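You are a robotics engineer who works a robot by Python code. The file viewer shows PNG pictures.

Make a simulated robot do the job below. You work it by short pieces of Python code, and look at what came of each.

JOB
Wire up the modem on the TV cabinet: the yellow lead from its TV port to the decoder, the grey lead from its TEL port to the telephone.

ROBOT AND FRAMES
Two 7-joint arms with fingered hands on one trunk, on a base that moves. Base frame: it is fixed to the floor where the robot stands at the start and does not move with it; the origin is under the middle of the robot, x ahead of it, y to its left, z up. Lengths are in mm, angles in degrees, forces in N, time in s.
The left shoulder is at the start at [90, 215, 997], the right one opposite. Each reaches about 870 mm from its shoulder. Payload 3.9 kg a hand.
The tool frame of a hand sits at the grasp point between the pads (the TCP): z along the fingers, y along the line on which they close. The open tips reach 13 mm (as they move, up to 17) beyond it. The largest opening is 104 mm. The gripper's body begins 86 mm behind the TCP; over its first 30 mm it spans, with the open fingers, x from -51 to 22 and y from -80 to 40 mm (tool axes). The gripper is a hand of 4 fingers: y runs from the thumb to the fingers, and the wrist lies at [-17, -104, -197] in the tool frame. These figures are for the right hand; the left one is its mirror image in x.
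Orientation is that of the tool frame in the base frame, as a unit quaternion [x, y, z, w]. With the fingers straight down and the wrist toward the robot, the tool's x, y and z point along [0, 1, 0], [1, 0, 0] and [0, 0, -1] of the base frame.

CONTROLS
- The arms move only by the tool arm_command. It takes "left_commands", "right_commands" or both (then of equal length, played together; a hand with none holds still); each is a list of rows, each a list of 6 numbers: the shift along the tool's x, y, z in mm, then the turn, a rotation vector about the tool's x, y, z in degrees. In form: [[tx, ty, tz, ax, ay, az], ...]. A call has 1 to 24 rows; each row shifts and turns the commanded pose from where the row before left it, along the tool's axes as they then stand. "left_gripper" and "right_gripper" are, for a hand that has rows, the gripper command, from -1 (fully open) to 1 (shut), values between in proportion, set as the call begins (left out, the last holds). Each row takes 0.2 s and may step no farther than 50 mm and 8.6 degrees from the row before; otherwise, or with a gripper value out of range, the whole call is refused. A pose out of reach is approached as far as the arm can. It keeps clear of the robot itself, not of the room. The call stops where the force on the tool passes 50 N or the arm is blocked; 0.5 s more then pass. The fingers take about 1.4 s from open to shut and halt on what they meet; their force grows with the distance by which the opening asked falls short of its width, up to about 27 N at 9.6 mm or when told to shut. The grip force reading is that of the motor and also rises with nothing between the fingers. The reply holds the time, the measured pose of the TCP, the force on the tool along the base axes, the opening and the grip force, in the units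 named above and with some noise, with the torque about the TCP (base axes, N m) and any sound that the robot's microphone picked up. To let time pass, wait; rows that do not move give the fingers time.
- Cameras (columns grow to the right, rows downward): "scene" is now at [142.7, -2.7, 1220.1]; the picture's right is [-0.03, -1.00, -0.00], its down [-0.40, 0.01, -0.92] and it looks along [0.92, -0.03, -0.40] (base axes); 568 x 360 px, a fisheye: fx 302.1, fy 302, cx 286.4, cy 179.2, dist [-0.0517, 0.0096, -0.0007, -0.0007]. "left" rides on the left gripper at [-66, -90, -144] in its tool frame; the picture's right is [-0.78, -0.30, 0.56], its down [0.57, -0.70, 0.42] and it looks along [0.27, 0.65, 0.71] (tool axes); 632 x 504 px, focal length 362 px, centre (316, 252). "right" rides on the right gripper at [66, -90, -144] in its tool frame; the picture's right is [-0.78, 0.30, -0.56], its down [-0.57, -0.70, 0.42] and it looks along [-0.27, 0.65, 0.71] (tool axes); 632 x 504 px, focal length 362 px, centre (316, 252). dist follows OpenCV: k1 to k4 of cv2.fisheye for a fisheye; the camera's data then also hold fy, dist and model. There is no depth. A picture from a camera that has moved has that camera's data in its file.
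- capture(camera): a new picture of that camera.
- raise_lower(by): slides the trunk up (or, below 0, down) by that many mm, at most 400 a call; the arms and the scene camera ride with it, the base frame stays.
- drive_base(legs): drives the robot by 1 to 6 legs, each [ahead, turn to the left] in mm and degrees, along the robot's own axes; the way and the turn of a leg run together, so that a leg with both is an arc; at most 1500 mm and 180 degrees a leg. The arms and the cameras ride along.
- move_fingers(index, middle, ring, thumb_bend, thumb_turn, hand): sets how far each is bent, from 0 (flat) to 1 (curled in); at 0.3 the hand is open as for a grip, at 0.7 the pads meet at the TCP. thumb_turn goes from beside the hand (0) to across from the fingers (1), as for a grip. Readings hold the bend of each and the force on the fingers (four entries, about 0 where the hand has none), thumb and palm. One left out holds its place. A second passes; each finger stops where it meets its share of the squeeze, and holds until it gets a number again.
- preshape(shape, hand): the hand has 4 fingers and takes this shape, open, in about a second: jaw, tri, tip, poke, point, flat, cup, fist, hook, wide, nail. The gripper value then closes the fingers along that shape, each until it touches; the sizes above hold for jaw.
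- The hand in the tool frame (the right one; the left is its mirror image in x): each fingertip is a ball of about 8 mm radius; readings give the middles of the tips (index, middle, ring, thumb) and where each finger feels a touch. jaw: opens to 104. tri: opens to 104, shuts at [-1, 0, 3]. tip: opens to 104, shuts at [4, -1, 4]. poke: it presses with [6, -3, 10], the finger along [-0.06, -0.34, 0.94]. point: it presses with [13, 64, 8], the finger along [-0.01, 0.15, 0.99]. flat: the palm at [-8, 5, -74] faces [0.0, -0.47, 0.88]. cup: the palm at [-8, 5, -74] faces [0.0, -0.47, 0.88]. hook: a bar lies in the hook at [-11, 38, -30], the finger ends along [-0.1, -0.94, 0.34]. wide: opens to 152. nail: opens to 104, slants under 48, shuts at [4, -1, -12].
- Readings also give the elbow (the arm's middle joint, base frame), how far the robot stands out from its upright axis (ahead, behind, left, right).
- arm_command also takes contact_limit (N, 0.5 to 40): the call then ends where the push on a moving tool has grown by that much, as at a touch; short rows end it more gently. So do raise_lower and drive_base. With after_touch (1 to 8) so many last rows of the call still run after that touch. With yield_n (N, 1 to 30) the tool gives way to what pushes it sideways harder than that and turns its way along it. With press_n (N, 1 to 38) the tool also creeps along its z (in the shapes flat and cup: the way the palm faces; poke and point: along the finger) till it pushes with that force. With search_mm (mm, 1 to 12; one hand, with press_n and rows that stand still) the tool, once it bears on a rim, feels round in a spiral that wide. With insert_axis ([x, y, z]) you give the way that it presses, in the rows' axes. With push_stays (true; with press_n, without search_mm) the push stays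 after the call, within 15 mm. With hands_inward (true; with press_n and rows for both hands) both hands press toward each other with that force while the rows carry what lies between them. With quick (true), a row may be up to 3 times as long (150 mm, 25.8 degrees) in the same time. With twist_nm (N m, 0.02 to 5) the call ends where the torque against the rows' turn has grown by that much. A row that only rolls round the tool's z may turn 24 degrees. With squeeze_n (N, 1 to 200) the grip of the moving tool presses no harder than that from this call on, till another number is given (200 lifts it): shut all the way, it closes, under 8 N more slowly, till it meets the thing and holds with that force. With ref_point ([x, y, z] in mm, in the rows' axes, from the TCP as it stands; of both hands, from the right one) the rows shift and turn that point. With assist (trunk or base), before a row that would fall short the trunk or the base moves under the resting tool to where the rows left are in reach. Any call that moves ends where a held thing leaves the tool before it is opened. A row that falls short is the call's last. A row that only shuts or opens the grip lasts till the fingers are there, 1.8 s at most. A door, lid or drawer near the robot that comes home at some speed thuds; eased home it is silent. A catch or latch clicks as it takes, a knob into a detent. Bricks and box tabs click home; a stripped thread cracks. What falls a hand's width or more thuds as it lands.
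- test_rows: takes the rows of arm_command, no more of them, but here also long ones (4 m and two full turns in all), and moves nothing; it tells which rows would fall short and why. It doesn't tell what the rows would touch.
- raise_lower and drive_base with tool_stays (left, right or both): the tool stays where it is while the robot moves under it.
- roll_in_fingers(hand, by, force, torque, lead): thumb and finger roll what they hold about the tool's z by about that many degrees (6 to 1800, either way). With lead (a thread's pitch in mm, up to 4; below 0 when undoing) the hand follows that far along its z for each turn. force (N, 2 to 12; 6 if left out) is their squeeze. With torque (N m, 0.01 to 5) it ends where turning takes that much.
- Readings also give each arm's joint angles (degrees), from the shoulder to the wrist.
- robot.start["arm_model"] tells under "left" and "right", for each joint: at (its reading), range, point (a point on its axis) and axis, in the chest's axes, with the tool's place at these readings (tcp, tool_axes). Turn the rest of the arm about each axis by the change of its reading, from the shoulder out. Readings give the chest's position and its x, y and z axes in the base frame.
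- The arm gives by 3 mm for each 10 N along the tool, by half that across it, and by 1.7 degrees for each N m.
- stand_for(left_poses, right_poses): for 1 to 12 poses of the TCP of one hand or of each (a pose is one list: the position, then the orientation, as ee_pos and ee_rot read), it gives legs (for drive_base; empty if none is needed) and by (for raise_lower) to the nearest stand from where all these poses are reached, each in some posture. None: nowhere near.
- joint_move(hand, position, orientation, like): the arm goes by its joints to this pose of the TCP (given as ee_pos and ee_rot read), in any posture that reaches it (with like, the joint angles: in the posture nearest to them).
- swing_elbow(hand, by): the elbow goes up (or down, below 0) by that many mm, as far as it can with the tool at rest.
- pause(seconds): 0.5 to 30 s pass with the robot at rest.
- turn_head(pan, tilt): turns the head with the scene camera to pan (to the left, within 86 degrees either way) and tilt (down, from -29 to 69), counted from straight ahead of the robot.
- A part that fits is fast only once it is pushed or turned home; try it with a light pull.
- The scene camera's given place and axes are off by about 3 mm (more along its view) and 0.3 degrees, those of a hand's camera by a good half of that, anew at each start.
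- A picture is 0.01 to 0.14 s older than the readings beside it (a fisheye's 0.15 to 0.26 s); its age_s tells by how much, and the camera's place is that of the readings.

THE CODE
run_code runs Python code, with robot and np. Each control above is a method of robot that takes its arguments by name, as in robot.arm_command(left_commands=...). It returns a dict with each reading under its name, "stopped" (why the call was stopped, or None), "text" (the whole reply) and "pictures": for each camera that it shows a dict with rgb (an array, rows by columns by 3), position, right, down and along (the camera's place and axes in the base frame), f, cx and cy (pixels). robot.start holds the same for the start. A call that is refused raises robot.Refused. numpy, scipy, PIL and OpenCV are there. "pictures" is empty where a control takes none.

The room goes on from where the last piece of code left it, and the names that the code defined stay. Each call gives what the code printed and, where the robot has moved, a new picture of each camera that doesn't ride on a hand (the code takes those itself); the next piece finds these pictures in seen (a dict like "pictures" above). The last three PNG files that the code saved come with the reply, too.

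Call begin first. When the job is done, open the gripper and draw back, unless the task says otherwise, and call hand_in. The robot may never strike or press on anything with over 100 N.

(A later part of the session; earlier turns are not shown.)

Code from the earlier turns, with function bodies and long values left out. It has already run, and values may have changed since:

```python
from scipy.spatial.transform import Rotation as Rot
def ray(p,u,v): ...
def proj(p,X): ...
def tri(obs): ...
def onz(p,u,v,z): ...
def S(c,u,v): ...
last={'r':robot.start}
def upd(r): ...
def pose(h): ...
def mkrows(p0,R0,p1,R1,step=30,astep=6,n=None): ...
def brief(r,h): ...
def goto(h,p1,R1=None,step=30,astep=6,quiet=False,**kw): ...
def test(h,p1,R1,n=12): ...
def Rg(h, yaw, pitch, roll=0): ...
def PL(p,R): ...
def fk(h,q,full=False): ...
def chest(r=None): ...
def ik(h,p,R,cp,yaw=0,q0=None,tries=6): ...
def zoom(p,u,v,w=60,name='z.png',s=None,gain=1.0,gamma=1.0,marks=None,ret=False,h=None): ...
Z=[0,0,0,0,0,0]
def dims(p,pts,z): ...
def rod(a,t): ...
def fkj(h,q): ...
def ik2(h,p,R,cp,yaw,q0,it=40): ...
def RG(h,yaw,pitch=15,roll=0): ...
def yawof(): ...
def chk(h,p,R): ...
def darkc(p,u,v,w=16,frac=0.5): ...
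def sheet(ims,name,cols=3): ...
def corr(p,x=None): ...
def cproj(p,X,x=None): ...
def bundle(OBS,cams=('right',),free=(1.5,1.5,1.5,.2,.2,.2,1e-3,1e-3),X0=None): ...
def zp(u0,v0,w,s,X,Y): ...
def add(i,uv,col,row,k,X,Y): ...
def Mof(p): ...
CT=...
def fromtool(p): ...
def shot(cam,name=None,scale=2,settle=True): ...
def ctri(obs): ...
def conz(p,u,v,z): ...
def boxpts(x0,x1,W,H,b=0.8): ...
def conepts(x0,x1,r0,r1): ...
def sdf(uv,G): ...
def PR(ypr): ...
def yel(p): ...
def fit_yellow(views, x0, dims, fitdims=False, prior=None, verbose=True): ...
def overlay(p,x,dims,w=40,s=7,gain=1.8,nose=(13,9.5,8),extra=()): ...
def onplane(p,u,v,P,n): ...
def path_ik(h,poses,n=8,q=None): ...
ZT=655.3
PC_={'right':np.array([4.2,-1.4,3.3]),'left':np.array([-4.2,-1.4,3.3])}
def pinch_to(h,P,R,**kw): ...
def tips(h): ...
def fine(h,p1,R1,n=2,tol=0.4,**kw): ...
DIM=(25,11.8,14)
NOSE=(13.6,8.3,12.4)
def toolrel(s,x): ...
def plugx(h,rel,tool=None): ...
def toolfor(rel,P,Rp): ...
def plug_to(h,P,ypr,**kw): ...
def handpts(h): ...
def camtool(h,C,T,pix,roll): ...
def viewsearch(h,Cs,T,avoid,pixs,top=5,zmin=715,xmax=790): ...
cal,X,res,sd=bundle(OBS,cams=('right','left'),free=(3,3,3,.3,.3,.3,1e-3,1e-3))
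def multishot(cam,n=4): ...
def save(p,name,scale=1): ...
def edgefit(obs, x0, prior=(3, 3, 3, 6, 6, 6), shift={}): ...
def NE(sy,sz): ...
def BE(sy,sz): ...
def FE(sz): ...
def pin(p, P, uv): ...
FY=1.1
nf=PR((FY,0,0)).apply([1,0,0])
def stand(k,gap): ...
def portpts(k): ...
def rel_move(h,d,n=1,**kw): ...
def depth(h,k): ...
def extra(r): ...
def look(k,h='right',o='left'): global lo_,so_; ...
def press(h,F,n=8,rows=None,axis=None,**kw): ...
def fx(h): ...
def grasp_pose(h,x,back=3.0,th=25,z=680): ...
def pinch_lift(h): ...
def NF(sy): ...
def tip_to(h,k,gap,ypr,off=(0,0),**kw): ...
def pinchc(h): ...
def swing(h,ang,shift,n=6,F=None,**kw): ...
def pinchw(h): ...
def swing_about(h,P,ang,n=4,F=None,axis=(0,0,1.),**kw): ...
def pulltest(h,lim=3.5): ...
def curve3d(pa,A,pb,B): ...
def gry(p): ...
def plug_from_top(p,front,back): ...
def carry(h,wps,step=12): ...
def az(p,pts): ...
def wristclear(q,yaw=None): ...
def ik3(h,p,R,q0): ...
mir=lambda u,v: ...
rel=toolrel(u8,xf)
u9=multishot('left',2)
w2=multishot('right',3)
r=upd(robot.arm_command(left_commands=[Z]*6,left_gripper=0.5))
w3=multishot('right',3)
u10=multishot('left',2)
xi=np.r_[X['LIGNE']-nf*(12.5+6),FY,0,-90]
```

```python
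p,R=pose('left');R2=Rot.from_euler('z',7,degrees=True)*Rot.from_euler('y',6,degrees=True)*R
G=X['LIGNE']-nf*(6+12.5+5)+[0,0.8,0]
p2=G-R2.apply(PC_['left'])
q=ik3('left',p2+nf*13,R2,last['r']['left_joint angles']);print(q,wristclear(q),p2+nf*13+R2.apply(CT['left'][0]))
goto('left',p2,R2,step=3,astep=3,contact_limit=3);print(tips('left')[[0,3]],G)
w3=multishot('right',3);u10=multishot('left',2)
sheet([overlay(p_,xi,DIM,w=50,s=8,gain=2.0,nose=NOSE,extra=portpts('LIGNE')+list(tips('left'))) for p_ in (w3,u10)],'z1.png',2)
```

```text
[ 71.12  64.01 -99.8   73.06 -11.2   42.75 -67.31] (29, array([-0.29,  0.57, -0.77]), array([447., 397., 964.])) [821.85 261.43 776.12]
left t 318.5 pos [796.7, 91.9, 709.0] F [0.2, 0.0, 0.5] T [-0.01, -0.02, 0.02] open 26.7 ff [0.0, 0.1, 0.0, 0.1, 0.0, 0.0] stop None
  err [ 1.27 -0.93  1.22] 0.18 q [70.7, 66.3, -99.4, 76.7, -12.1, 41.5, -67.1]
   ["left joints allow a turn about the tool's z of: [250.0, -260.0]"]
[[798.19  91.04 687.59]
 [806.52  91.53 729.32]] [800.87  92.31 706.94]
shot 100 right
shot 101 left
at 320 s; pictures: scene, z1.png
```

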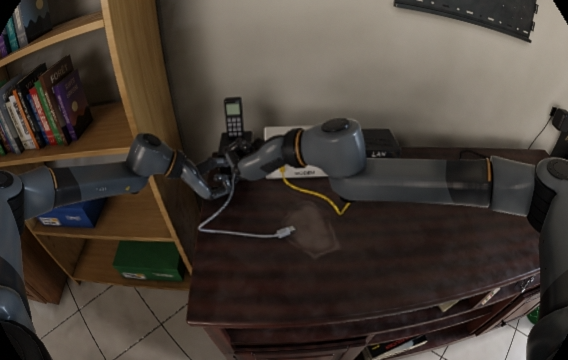

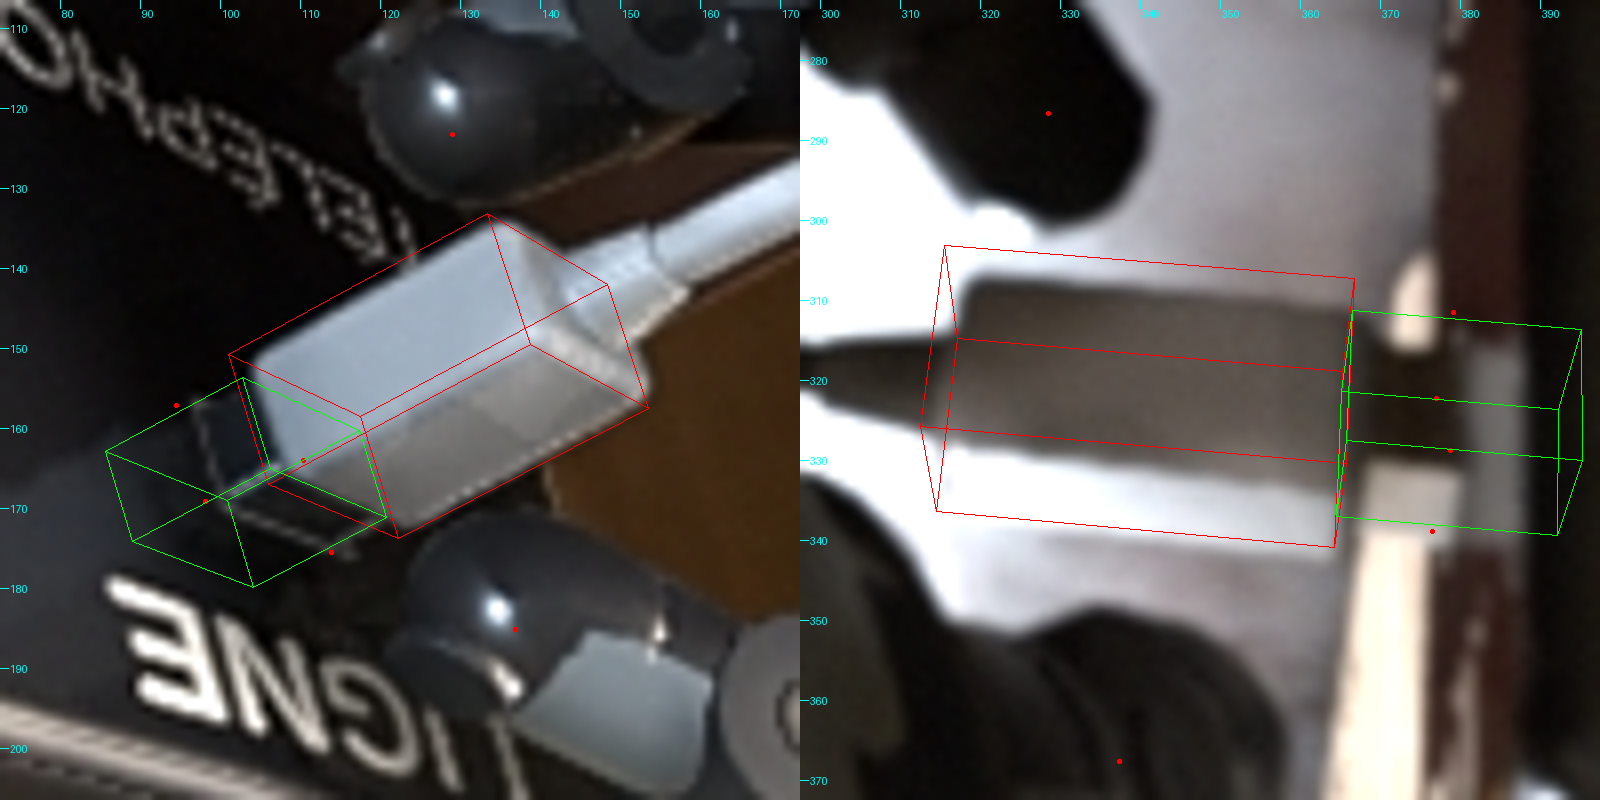

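```python
r=upd(robot.arm_command(left_commands=[Z]*8,left_gripper=1,squeeze_n=12));brief(r,'left');print(tips('left')[[0,3]])
r=upd(robot.arm_command(left_commands=[Z]*3,left_gripper=1,squeeze_n=22));brief(r,'left');print(tips('left')[[0,3]])
r=press('left',18,7);print(tips('left')[[0,3]],r['left_fingertips'][3],wristclear(r['left_joint angles']))
w2=multishot('right',3);brief(last['r'],'left')
xi=np.r_[X['LIGNE']-nf*(12.5),FY,0,-90]
overlay(w2,xi,DIM,w=45,s=9,gain=2.2,nose=NOSE,extra=portpts('LIGNE')).save('z1.png')
```

```text
left t 322.1 pos [797.1, 92.3, 709.0] F [0.6, -1.0, 0.4] T [-0.04, -0.01, 0.0] open 6.3 ff [5.9, 0.1, 0.0, 0.0, 6.2, 0.0] stop None
[[800.03  91.06 694.98]
 [803.28  90.24 719.58]]
left t 322.8 pos [796.7, 92.2, 707.9] F [1.0, 0.2, -0.5] T [0.0, 0.0, 0.03] open 6.5 ff [11.8, 0.1, 0.1, 0.0, 11.8, 0.1] stop None
[[801.12  91.47 695.01]
 [802.    89.96 718.58]]
left t 324.6 pos [807.2, 93.5, 707.2] F [-15.5, 2.9, 2.8] T [-0.08, 0.17, -0.04] open 5.0 ff [19.8, 0.1, 0.1, 0.0, 23.7, 0.0] stop None
[]
[[811.51  92.68 694.28]
 [803.66  90.48 715.21]] [7.6, -5.3, 0.0] (27, array([-0.29,  0.57, -0.77]), array([445., 394., 962.]))
shot 102 right
left t 325.1 pos [807.1, 93.5, 707.2] F [-14.5, 2.8, 2.3] T [-0.11, 0.12, -0.03] open 5.0 ff [20.7, 0.1, 0.1, 0.1, 24.5, 0.0] stop None
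at 325 s; pictures: scene, z1.png
```

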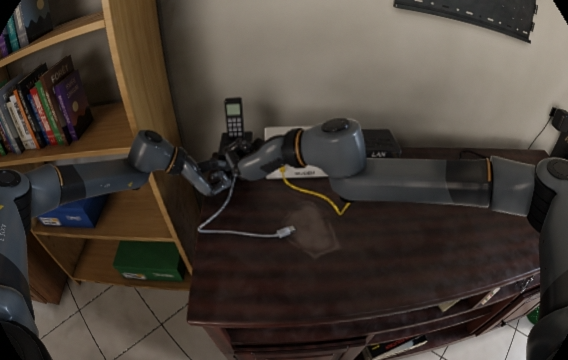

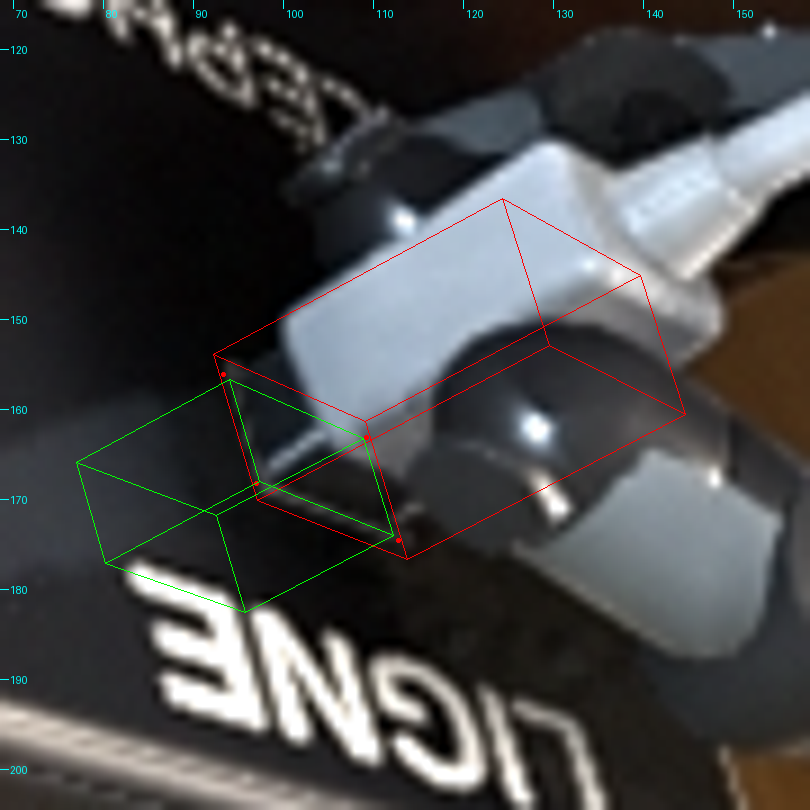

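```python
def press_shift(h,F,d,n):
    p,R=pose(h);row=list(map(float,R.inv().apply(np.array(d,float)/n)))+[0,0,0]
    return press(h,F,rows=[row]*n)
r=press_shift('left',16,[0,0.8,3.5],7);print(tips('left')[[0,3]],r['left_fingertips'][3],r.get('left_touch'))
w2=multishot('right',3);brief(last['r'],'left')
overlay(w2,xi,DIM,w=45,s=9,gain=2.2,nose=NOSE,extra=portpts('LIGNE')).save('z1.png')
```

```text
left t 326.8 pos [805.9, 95.2, 709.5] F [-14.8, 2.6, -1.4] T [-0.02, 0.15, -0.03] open 4.6 ff [25.3, 0.1, 0.0, 0.1, 24.7, 0.1] stop None
[]
[[808.77  93.47 695.8 ]
 [804.18  92.27 717.54]] [6.2, -6.1, 0.8] [[-6.6, 6.6, 4.3], None, None, [4.4, -0.8, 0.6]]
shot 103 right
left t 327.3 pos [806.0, 95.2, 709.5] F [-14.7, 2.3, -2.1] T [-0.01, 0.14, -0.03] open 4.6 ff [25.4, 0.1, 0.0, 0.1, 24.4, 0.1] stop None
at 327 s; pictures: scene, z1.png
```

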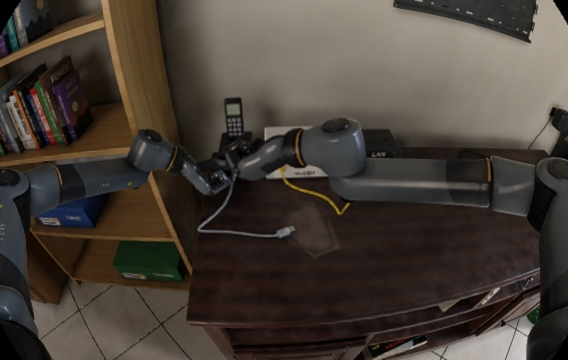

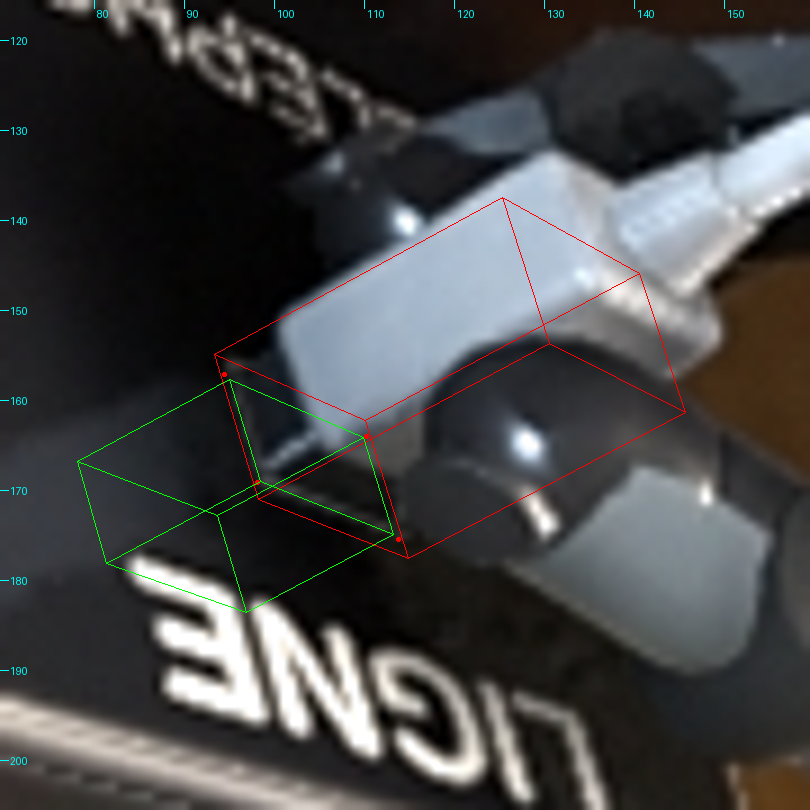

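```python
r=press_shift('left',21,[0,0.5,2.0],7);print(tips('left')[[0,3]],r['left_fingertips'][3],r.get('left_touch'))
w2=multishot('right',3);brief(last['r'],'left')
overlay(w2,xi,DIM,w=45,s=9,gain=2.2,nose=NOSE,extra=portpts('LIGNE')).save('z1.png')
```

```text
left t 329.0 pos [814.0, 94.9, 710.2] F [-15.0, -0.1, -3.0] T [-0.01, 0.24, -0.02] open 4.5 ff [23.3, 0.0, 0.1, 0.0, 19.9, 0.0] stop None
['heard: snap']
[[816.35  93.58 695.87]
 [809.66  91.56 716.65]] [7.7, -3.5, 0.0] [[-6.0, 8.0, 3.7], None, None, [4.8, 0.2, 2.0]]
shot 104 right
left t 329.5 pos [814.1, 94.9, 710.3] F [-15.4, 1.6, -2.6] T [-0.03, 0.25, -0.05] open 4.5 ff [23.7, 0.1, 0.0, 0.1, 19.7, 0.0] stop None
at 330 s; pictures: scene, z1.png
```

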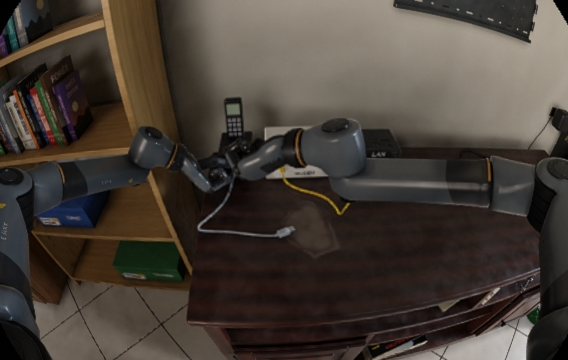

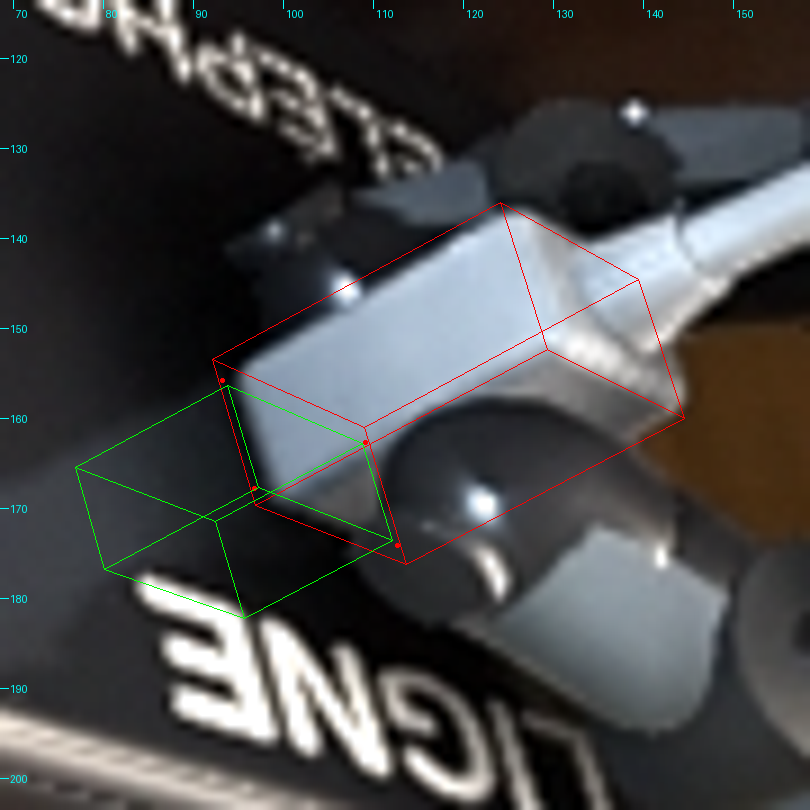

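```python
r=rel_move('left',-nf*3+[0,-0.8,-2.5],2)
pulltest('left')
w4=multishot('right',2)
r=upd(robot.arm_command(left_commands=[Z]*6,left_gripper=0.4));brief(r,'left');extra(r)
r=rel_move('left',[-38,8,0],4,contact_limit=4);extra(r)
w5=multishot('right',2)
sheet([zoom(p_,120,155,45,s=8,gain=2.0,ret=True) for p_ in (w4,w5)],'z2.png',2);save(w5,'v1.png',1.5)
```

```text
left t 330.2 pos [813.6, 95.4, 710.4] F [-12.3, 1.2, -1.8] T [0.01, 0.2, -0.06] open 5.6 ff [23.3, 0.0, 0.0, 0.0, 22.5, 0.0] stop None
F -12.3 [813.6   93.16 707.39]
left t 331.3 pos [813.3, 95.5, 710.4] F [-7.9, 0.7, -1.8] T [-0.01, 0.18, 0.03] open 5.6 ff [23.4, 0.1, 0.1, 0.1, 21.8, 0.0] stop None
F -9.0 [813.31  93.02 707.09]
left t 332.3 pos [811.7, 94.4, 710.8] F [-3.8, 0.4, -2.3] T [0.01, 0.02, -0.03] open 5.5 ff [24.4, 0.0, 0.0, 0.0, 22.5, 0.1] stop None
F -3.6 [812.3   91.64 708.11]
left t 333.1 pos [811.3, 94.4, 710.9] F [-0.4, -0.5, -2.6] T [-0.02, 0.05, 0.01] open 5.4 ff [25.1, 0.1, 0.1, 0.0, 22.0, 0.1] stop None
F -1.1 [812.7   92.15 707.52]
left t 334.1 pos [810.6, 93.3, 710.8] F [-1.0, 1.0, -4.6] T [-0.01, 0.1, 0.01] open 5.4 ff [26.7, 0.0, 0.0, 0.0, 21.7, 0.0] stop None
F -0.1 [811.81  91.06 707.32]
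left t 334.9 pos [810.1, 93.3, 710.8] F [3.8, 0.7, -4.1] T [0.0, 0.04, 0.02] open 5.4 ff [26.0, 0.0, 0.0, 0.0, 21.8, 0.0] stop None
F 2.4 [811.53  91.8  707.43]
left t 335.9 pos [810.1, 93.6, 711.4] F [4.3, 0.4, -3.9] T [0.0, 0.01, 0.01] open 5.4 ff [25.4, 0.1, 0.1, 0.1, 22.0, 0.0] stop None
F 4.9 [811.28  92.1  708.81]
shot 105 right
left t 340.2 pos [804.0, 92.4, 710.1] F [-9.6, -1.8, -2.0] T [0.06, -0.17, -0.13] open 32.7 ff [0.0, 0.0, 0.0, 0.0, 10.2, 0.0] stop None
[]
left t 342.1 pos [769.4, 100.6, 712.7] F [0.3, -0.4, 0.1] T [0.02, -0.03, -0.03] open 33.6 ff [0.0, 0.0, 0.0, 0.1, 0.0, 0.1] stop None
[]
shot 106 right
at 343 s; pictures: scene, z2.png, v1.png
```

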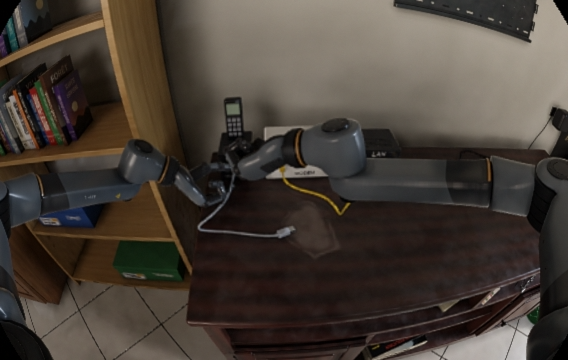

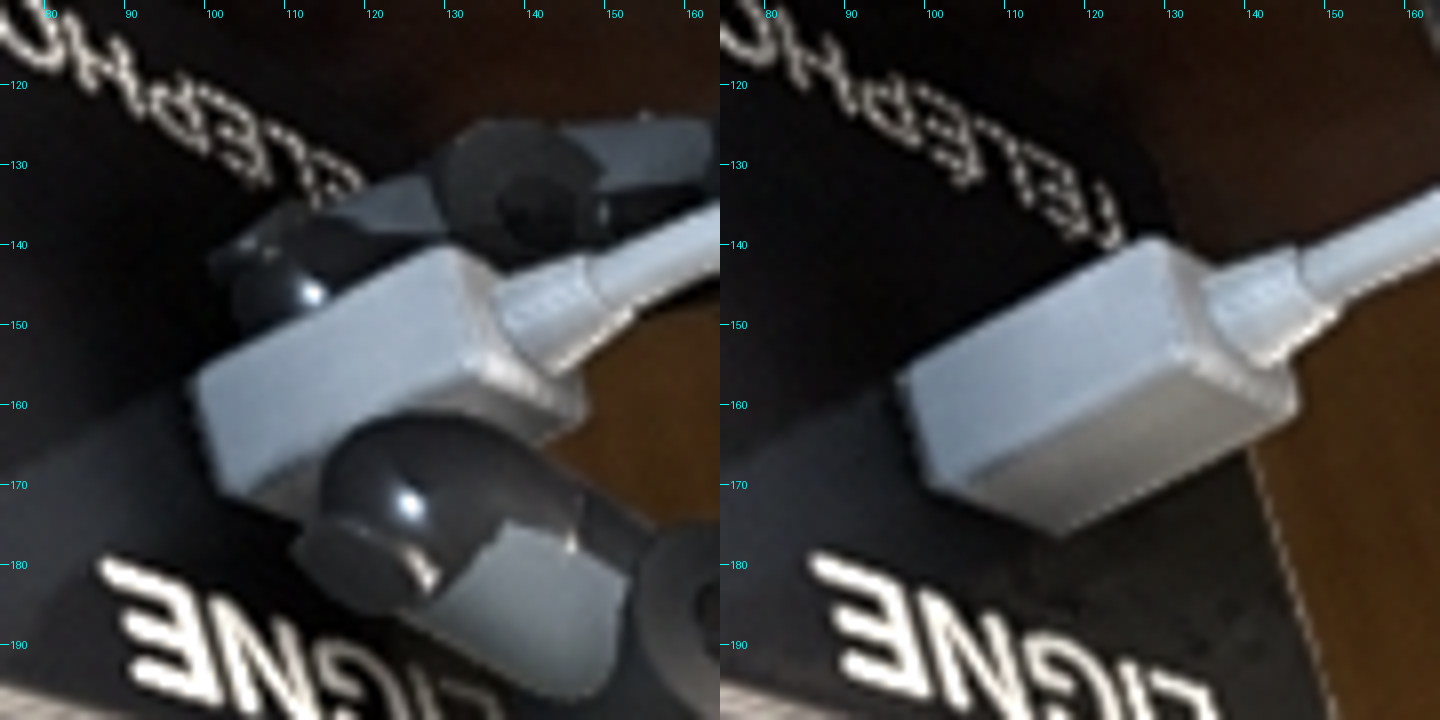

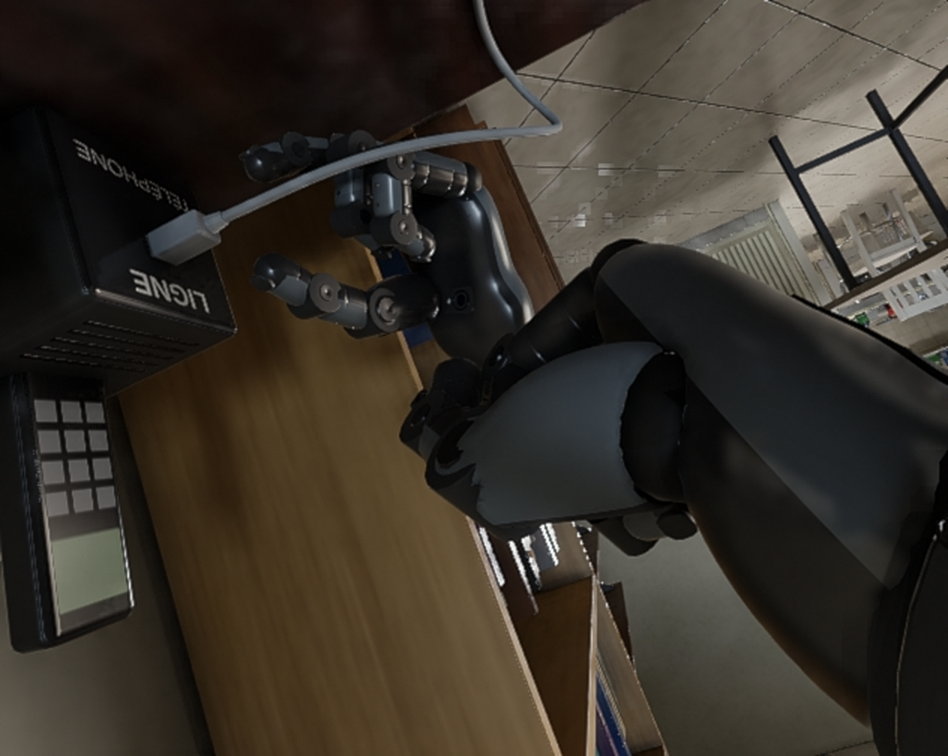

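```python
goto('right',(660,-230,890))
r=rel_move('left',[-22,30,4],4,contact_limit=4);extra(r)
r=rel_move('left',[-15,0,90],6,contact_limit=4);extra(r)
sc=shot('scene');print(onz(sc,287,232,662))
goto('left',(680,60,830),RG('left',-30,25,-40),left_gripper=0.5)
goto('left',(625,20,770),RG('left',-90,20,0))
u11=multishot('left',3);save(u11,'v0.png',1.5)
```

```text
right t 345.3 pos [660.2, -232.8, 889.5] F [-0.5, -0.4, -0.2] T [0.0, 0.02, 0.02] open 0.2 ff [0.0, 0.1, 0.0, 0.1, 0.1, 0.0] stop None
  err [ 0.2 -2.8 -0.5] 0.1 q [60.8, 99.0, -78.8, 112.3, 0.4, 43.4, -49.0]
   ["right joints allow a turn about the tool's z of: [220.0, -60.0]"]
left t 347.1 pos [747.9, 130.2, 716.2] F [1.4, -0.7, 0.1] T [-0.02, 0.01, -0.01] open 33.6 ff [0.1, 0.0, 0.0, 0.0, 0.0, 0.0] stop None
[]
left t 351.2 pos [733.2, 131.5, 806.0] F [0.8, 0.1, -0.7] T [0.0, -0.02, -0.04] open 33.6 ff [0.0, 0.0, 0.1, 0.1, 0.0, 0.0] stop None
[]
shot 107 scene
[655.47 -24.73 662.  ]
left t 353.8 pos [679.7, 58.3, 829.4] F [-1.0, -0.7, -0.1] T [0.03, -0.02, 0.02] open 24.0 ff [0.1, 0.0, 0.0, 0.0, 0.0, 0.1] stop None
  err [-0.3 -1.7 -0.6] 0.46 q [104.5, 73.2, -100.2, 98.0, -68.3, 68.1, -47.2]
   ["left joints allow a turn about the tool's z of: [80.0, -230.0]"]
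left t 356.9 pos [624.5, 20.2, 770.2] F [-0.3, 0.1, -0.9] T [-0.02, -0.04, 0.0] open 24.0 ff [0.0, 0.0, 0.0, 0.0, 0.0, 0.0] stop None
  err [-0.5  0.2  0.2] 0.33 q [108.2, 70.4, -103.0, 120.2, -109.5, 55.0, -71.5]
   ["left joints allow a turn about the tool's z of: [40.0, -360.0]"]
shot 108 left
at 357 s; pictures: scene, v0.png
```

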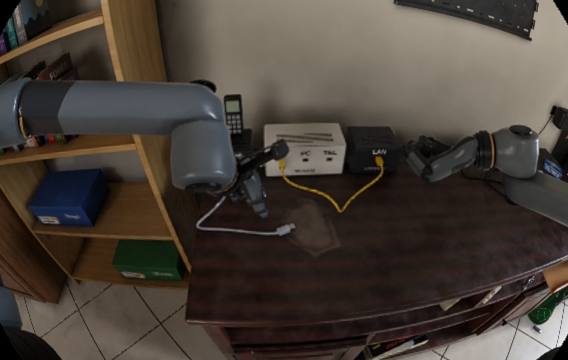

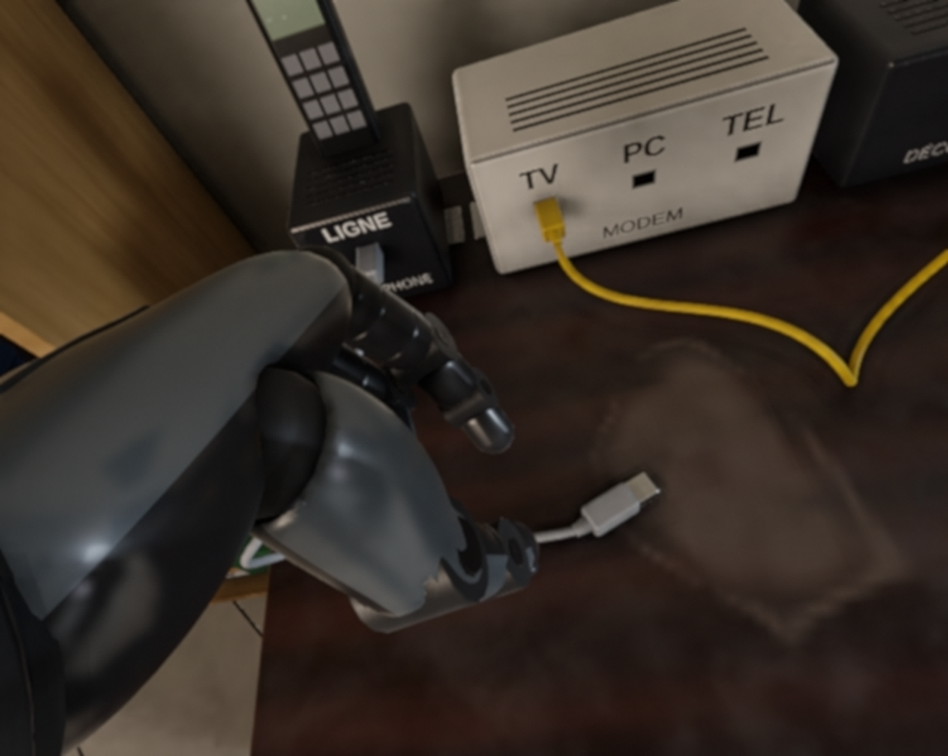

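```python
g=conz(u11,408,340,ZT+12);print(g)
goto('left',(g[0]-12,g[1]+14,715),RG('left',-58,20,0))
u12=multishot('left',4)
sheet([zoom(u11,410,337,40,s=10,gain=1.5,ret=True),zoom(u12,*cproj(u12,g+[2,-4,-5]),40,s=10,gain=1.5,ret=True)],'z1.png',2)
save(u12,'v0.png',1.5)
```

```text
[643.4  -24.07 667.3 ]
left t 359.0 pos [631.2, -9.6, 715.6] F [-0.7, 0.1, -0.6] T [-0.02, -0.01, 0.01] open 24.0 ff [0.0, 0.1, 0.0, 0.0, 0.0, 0.1] stop None
  err [-0.2   0.47  0.6 ] 0.53 q [104.6, 46.9, -102.1, 109.5, -112.2, 76.4, -31.3]
   ["left joints allow a turn about the tool's z of: [220.0, -360.0]"]
shot 109 left
at 359 s; pictures: scene, z1.png, v0.png
```

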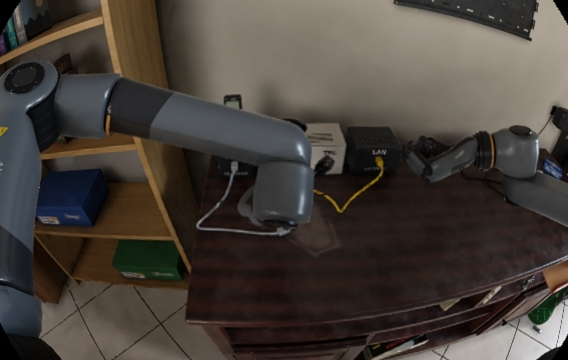

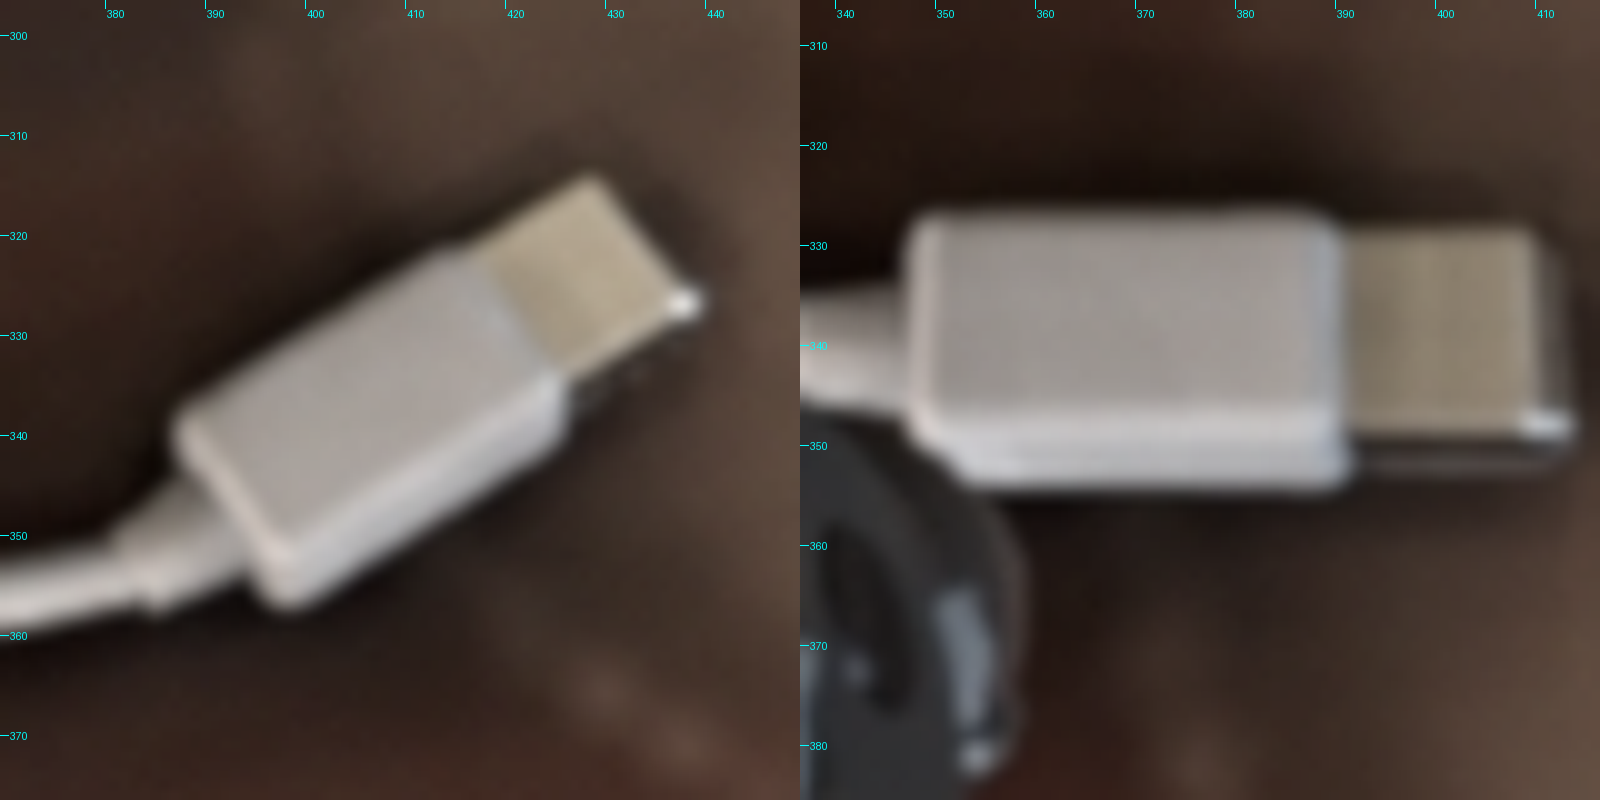

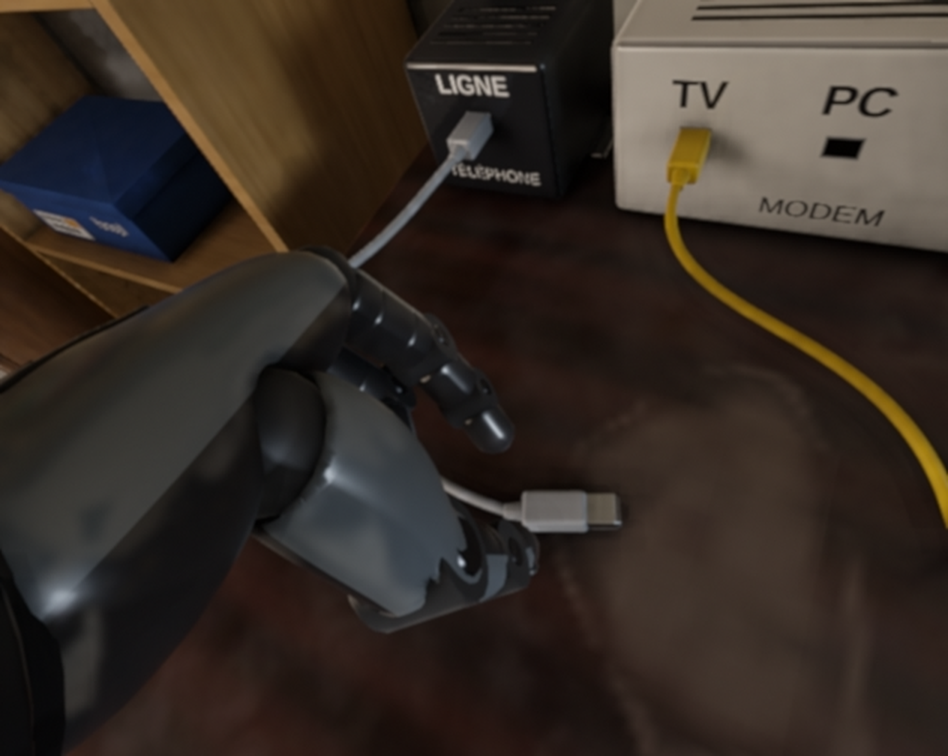

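```python
F_=conz(u12,390.3,338,ZT+11.8);B_=conz(u12,347,338,ZT+11.8);d=F_-B_
g1=np.r_[(F_+B_)[:2]/2,ZT+5.9,np.degrees(np.arctan2(d[1],d[0])),0,90];print(g1,np.linalg.norm(d))
F_=conz(u11,420.5,327.3,ZT+11.8);B_=conz(u11,391.5,346.5,ZT+11.8);d=F_-B_;print((F_+B_)/2,np.degrees(np.arctan2(d[1],d[0])))
cp=chest()[0]
for h,yws,seed in [('left',(-5,-20,-35,-45),[104,47,-102,109,-112,76,-31]),('right',(5,15,25,35),[100,50,-105,70,-90,95,-20])]:
  for yw in yws:
    for dz in (0,60):
      out=[]
      for pp,RR_ in [grasp_pose(h,g1,z=665),(np.array([700,-110,750.]),RG(h,-20,25)),(np.array([818,-142,710.]),RG(h,0,25))]:
        e,q,m,pt=ik2(h,pp,RR_,cp+[0,0,dz],yw,seed);out.append((round(e),round(m),q.round().astype(int).tolist()))
      print(h,yw,dz,[(o[0],o[1]) for o in out],out[0][2],out[2][2])
```

```text
[646.62 -22.58 661.2  -66.78   0.    90.  ] 26.03801128364714
[646.01 -23.21 667.1 ] -65.23443240360544
left -5 0 [(0, 34), (0, 25), (78, 0)] [99, 44, -105, 110, -127, 70, -27] [82, -9, -35, 22, -164, 105, -29]
left -5 60 [(0, 31), (0, 27), (102, 0)] [94, 38, -109, 105, -133, 68, -22] [76, -11, -35, 22, -164, 101, -26]
left -20 0 [(0, 21), (0, 25), (22, 0)] [93, 66, -106, 123, -131, 75, -22] [91, -1, -86, 2, -113, 97, -31]
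left -20 60 [(0, 26), (0, 27), (13, 8)] [88, 59, -110, 117, -138, 73, -16] [83, 3, -63, 10, -139, 96, -24]
left -35 0 [(0, 9), (0, 22), (0, 19)] [80, 91, -99, 135, -137, 79, -22] [93, 40, -109, 49, -89, 96, -8]
left -35 60 [(0, 15), (0, 25), (0, 22)] [76, 82, -105, 129, -144, 77, -14] [86, 36, -105, 43, -93, 93, -8]
left -45 0 [(0, 2), (0, 18), (0, 19)] [62, 108, -87, 142, -139, 76, -21] [92, 59, -110, 63, -90, 96, -3]
left -45 60 [(0, 8), (0, 23), (0, 23)] [61, 98, -96, 136, -148, 76, -13] [84, 55, -107, 59, -93, 92, -1]
right 5 0 [(0, 9), (0, 19), (0, 28)] [92, 14, -114, 39, -53, 106, 43] [95, 38, -105, 58, -99, 87, -22]
right 5 60 [(0, 9), (0, 22), (0, 31)] [83, 7, -111, 28, -61, 106, 40] [88, 34, -103, 53, -104, 84, -21]
right 15 0 [(0, 14), (0, 18), (0, 27)] [91, 33, -113, 58, -54, 101, 50] [94, 56, -106, 71, -101, 88, -17]
right 15 60 [(0, 16), (0, 21), (0, 31)] [83, 28, -110, 50, -59, 99, 49] [87, 51, -104, 67, -104, 84, -15]
right 25 0 [(0, 17), (0, 15), (0, 26)] [88, 51, -111, 71, -57, 98, 55] [90, 73, -104, 82, -104, 89, -14]
right 25 60 [(0, 20), (0, 20), (0, 31)] [80, 46, -109, 65, -61, 95, 54] [83, 69, -103, 79, -107, 84, -11]
right 35 0 [(0, 19), (0, 11), (0, 25)] [82, 68, -107, 82, -61, 96, 59] [82, 91, -99, 91, -107, 90, -13]
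right 35 60 [(0, 23), (0, 18), (0, 31)] [75, 63, -105, 76, -63, 92, 57] [75, 86, -99, 87, -109, 84, -9]
at 359 s; pictures: none, as the robot has not moved
```

```python
r=upd(robot.raise_lower(by=60));extra(r)
goto('right',(600,-330,920))
r=upd(robot.drive_base(legs=[[0,-28]],tool_stays='both'));brief(r,'right');brief(r,'left');extra(r);print(r['chest position'],yawof(),r['right_joint angles'],r['left_joint angles'],r['left_elbow'])
upd(robot.turn_head(pan=28,tilt=45))
pg,Rgp=grasp_pose('left',g1,z=682,th=23)
print(test('left',pg,Rgp));print(test('left',np.array([822,-142,710.]),RG('left',0,23)))
```

```text
[]
right t 362.3 pos [599.8, -330.5, 919.8] F [0.1, 0.0, 0.7] T [-0.01, -0.01, -0.02] open 0.2 ff [0.1, 0.1, 0.1, 0.1, 0.1, 0.0] stop None
  err [-0.2 -0.5 -0.2] 0.2 q [52.1, 112.4, -81.6, 111.3, 6.7, 58.4, -62.7]
   ["right joints allow a turn about the tool's z of: [200.0, -70.0]"]
right t 367.2 pos [600.6, -327.2, 918.3] F [-0.2, 0.2, 0.6] T [0.02, 0.01, 0.0] open 0.2 ff [0.1, 0.0, 0.0, 0.0, 0.0, 0.0] stop None
left t 367.2 pos [631.1, -6.6, 774.3] F [0.7, 0.7, -0.6] T [0.0, -0.02, -0.02] open 24.0 ff [0.0, 0.0, 0.1, 0.1, 0.0, 0.0] stop None
[]
[115.5, -0.9, 1019.1] -32.81922348536446 [72.1, 63.0, -82.2, 85.1, -11.6, 61.0, -44.5] [105.3, 89.3, -114.8, 133.6, -118.6, 80.8, -24.5] [534.6, 283.4, 1141.2]
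every row is in reach
left fingertips at the last pose, as now bent (base frame): [[665.0, -10.0, 683.0], [624.0, 6.0, 723.0], [608.0, 19.0, 723.0], [628.0, -30.0, 683.0]]
every row is in reach
left fingertips at the last pose, as now bent (base frame): [[827.0, -121.0, 708.0], [795.0, -148.0, 750.0], [776.0, -157.0, 750.0], [828.0, -162.0, 711.0]]
at 368 s; pictures: scene
```

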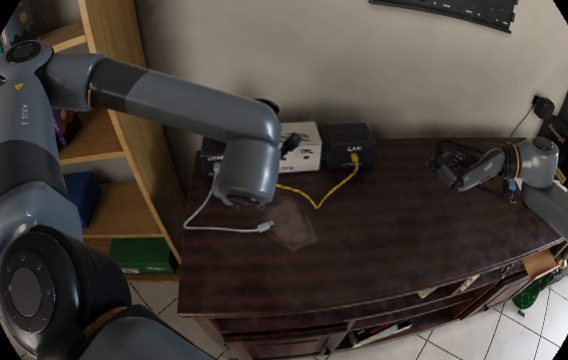

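```python
g1[3]=-66
goto('left',pg+[0,0,25],Rgp,step=15,left_gripper=0.45);goto('left',pg,Rgp,step=8,contact_limit=4)
u13=multishot('left',3);print(tips('left')[[0,3]],last['r']['left_fingertips'])
overlay(u13,g1,DIM,w=60,s=8,gain=1.6,nose=NOSE,extra=list(tips('left'))).save('z1.png')
```

```text
left t 369.8 pos [643.0, -14.6, 709.9] F [-0.5, -0.4, -0.1] T [-0.04, -0.02, 0.02] open 26.7 ff [0.1, 0.0, 0.0, 0.1, 0.0, 0.0] stop None
  err [-0.21  0.35  1.58] 0.13 q [95.7, 80.8, -117.2, 130.5, -134.1, 75.1, -16.6]
   ["left joints allow a turn about the tool's z of: [30.0, -220.0]"]
left t 371.3 pos [643.4, -14.3, 683.5] F [-0.8, 0.1, 0.1] T [-0.01, 0.0, 0.02] open 26.7 ff [0.0, 0.0, 0.0, 0.0, 0.1, 0.0] stop None
  err [0.19 0.65 0.18] 0.09 q [92.7, 76.4, -118.6, 127.7, -137.1, 73.9, -12.5]
   ["left joints allow a turn about the tool's z of: [30.0, -220.0]"]
shot 110 left
[[665.56  -7.89 681.49]
 [626.52 -29.4  681.85]] [[-8.4, 20.9, 4.8], [10.9, -3.6, -46.6], [31.1, -7.9, -53.4], [0.7, -22.7, 3.2]]
at 372 s; pictures: scene, z1.png
```

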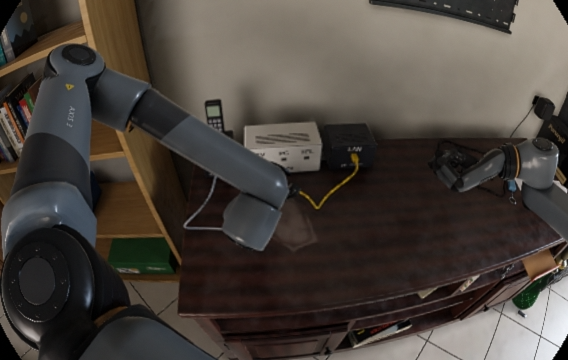

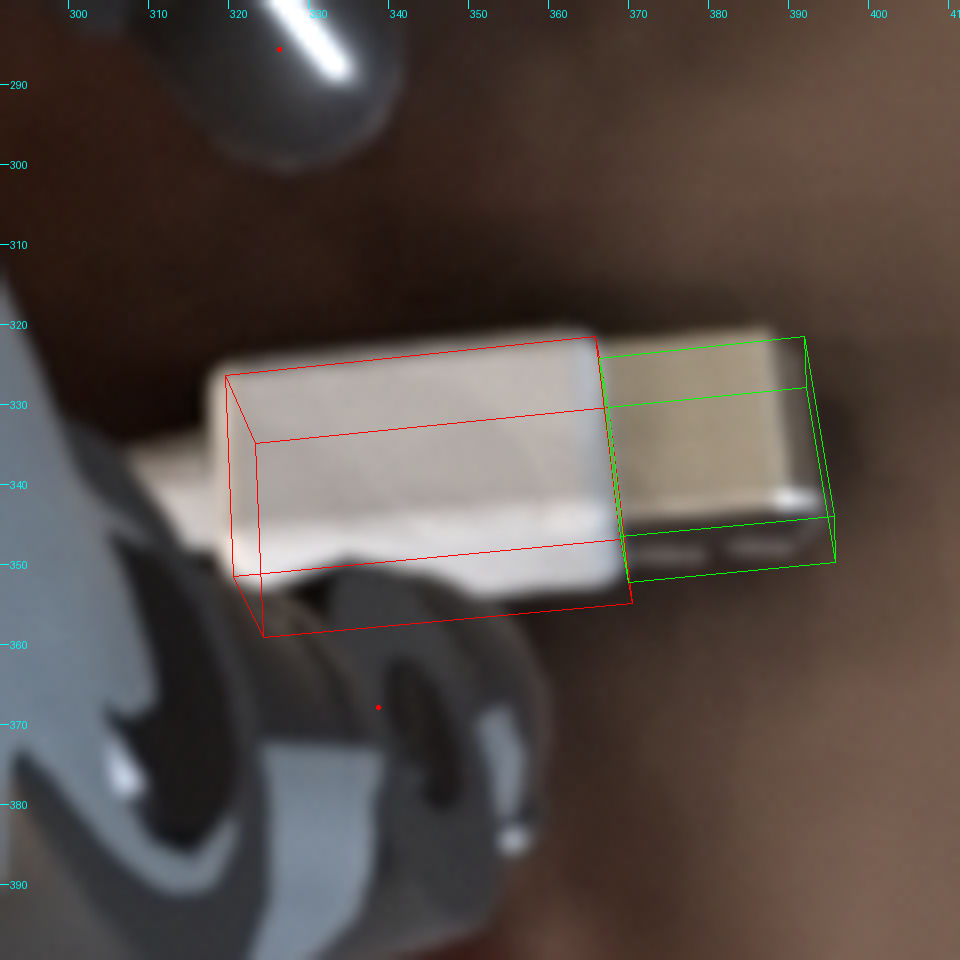

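```python
g1[:2]+=[0.5,0.6]
pg,Rgp=grasp_pose('left',g1,z=673,th=23,back=2.5)
goto('left',pg,Rgp,step=4,contact_limit=3,quiet=True)
p,_=pose('left')
r=goto('left',[pg[0],pg[1],p[2]-12],step=1.5,contact_limit=3.0);print(r.get('left_touch'),r['left_finger forces']);print(tips('left')[[0,3]])
u14=shot('left')
r=press('left',3,n=8,axis=[0,0,-1.],left_gripper=1,squeeze_n=10);print(r.get('left_touch'),tips('left')[[0,3]])
r=upd(robot.arm_command(left_commands=[Z]*4,left_gripper=1,squeeze_n=18));brief(r,'left');print(r.get('left_touch'),tips('left')[[0,3]])
u15=shot('left')
sheet([overlay(s,g1,DIM,w=55,s=7,gain=1.6,nose=NOSE) for s in (u14,u15)],'z1.png',2)
```

```text
left t 374.7 pos [644.5, -15.2, 667.0] F [0.2, -0.5, 0.3] T [0.01, -0.03, -0.05] open 27.5 ff [0.0, 0.0, 0.1, 0.0, 0.1, 0.1] stop stopped in row 7 (left hand): the force on the tool changed by as much as was asked; the commanded pose now lies on the row's line, as far along as the tool got
  err [ 0.69 -0.35  6.5 ] 0.27 q [90.4, 74.1, -118.3, 125.7, -138.3, 73.7, -10.6]
   ["left joints allow a turn about the tool's z of: [30.0, -220.0]", "stopped in row 7 (left hand): the force on the tool changed by as much as was asked; the commanded pose now lies on the row's line, as far along as the tool got"]
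None [0.0, 0.0, 0.1, 0.0, 0.1, 0.1]
[[666.51  -8.81 664.72]
 [627.88 -30.42 665.35]]
shot 111 left
left t 377.8 pos [644.3, -17.9, 667.2] F [0.0, -0.9, 2.8] T [-0.02, 0.06, 0.01] open 7.6 ff [9.1, 0.0, 0.0, 0.0, 12.1, 0.0] stop None
[]
[[-6.0, 3.8, 3.9], None, None, [-0.2, -11.8, 4.7]] [[655.53 -18.87 665.87]
 [632.59 -27.37 664.98]]
left t 378.6 pos [644.5, -17.9, 667.4] F [0.1, -0.3, 3.8] T [-0.04, 0.07, -0.01] open 7.7 ff [15.9, 0.0, 0.0, 0.1, 19.3, 0.1] stop None
[[-4.9, 3.5, 3.9], None, None, [-0.5, -10.9, 4.3]] [[655.73 -18.87 666.07]
 [632.79 -27.37 665.18]]
shot 112 left
at 379 s; pictures: scene, z1.png
```

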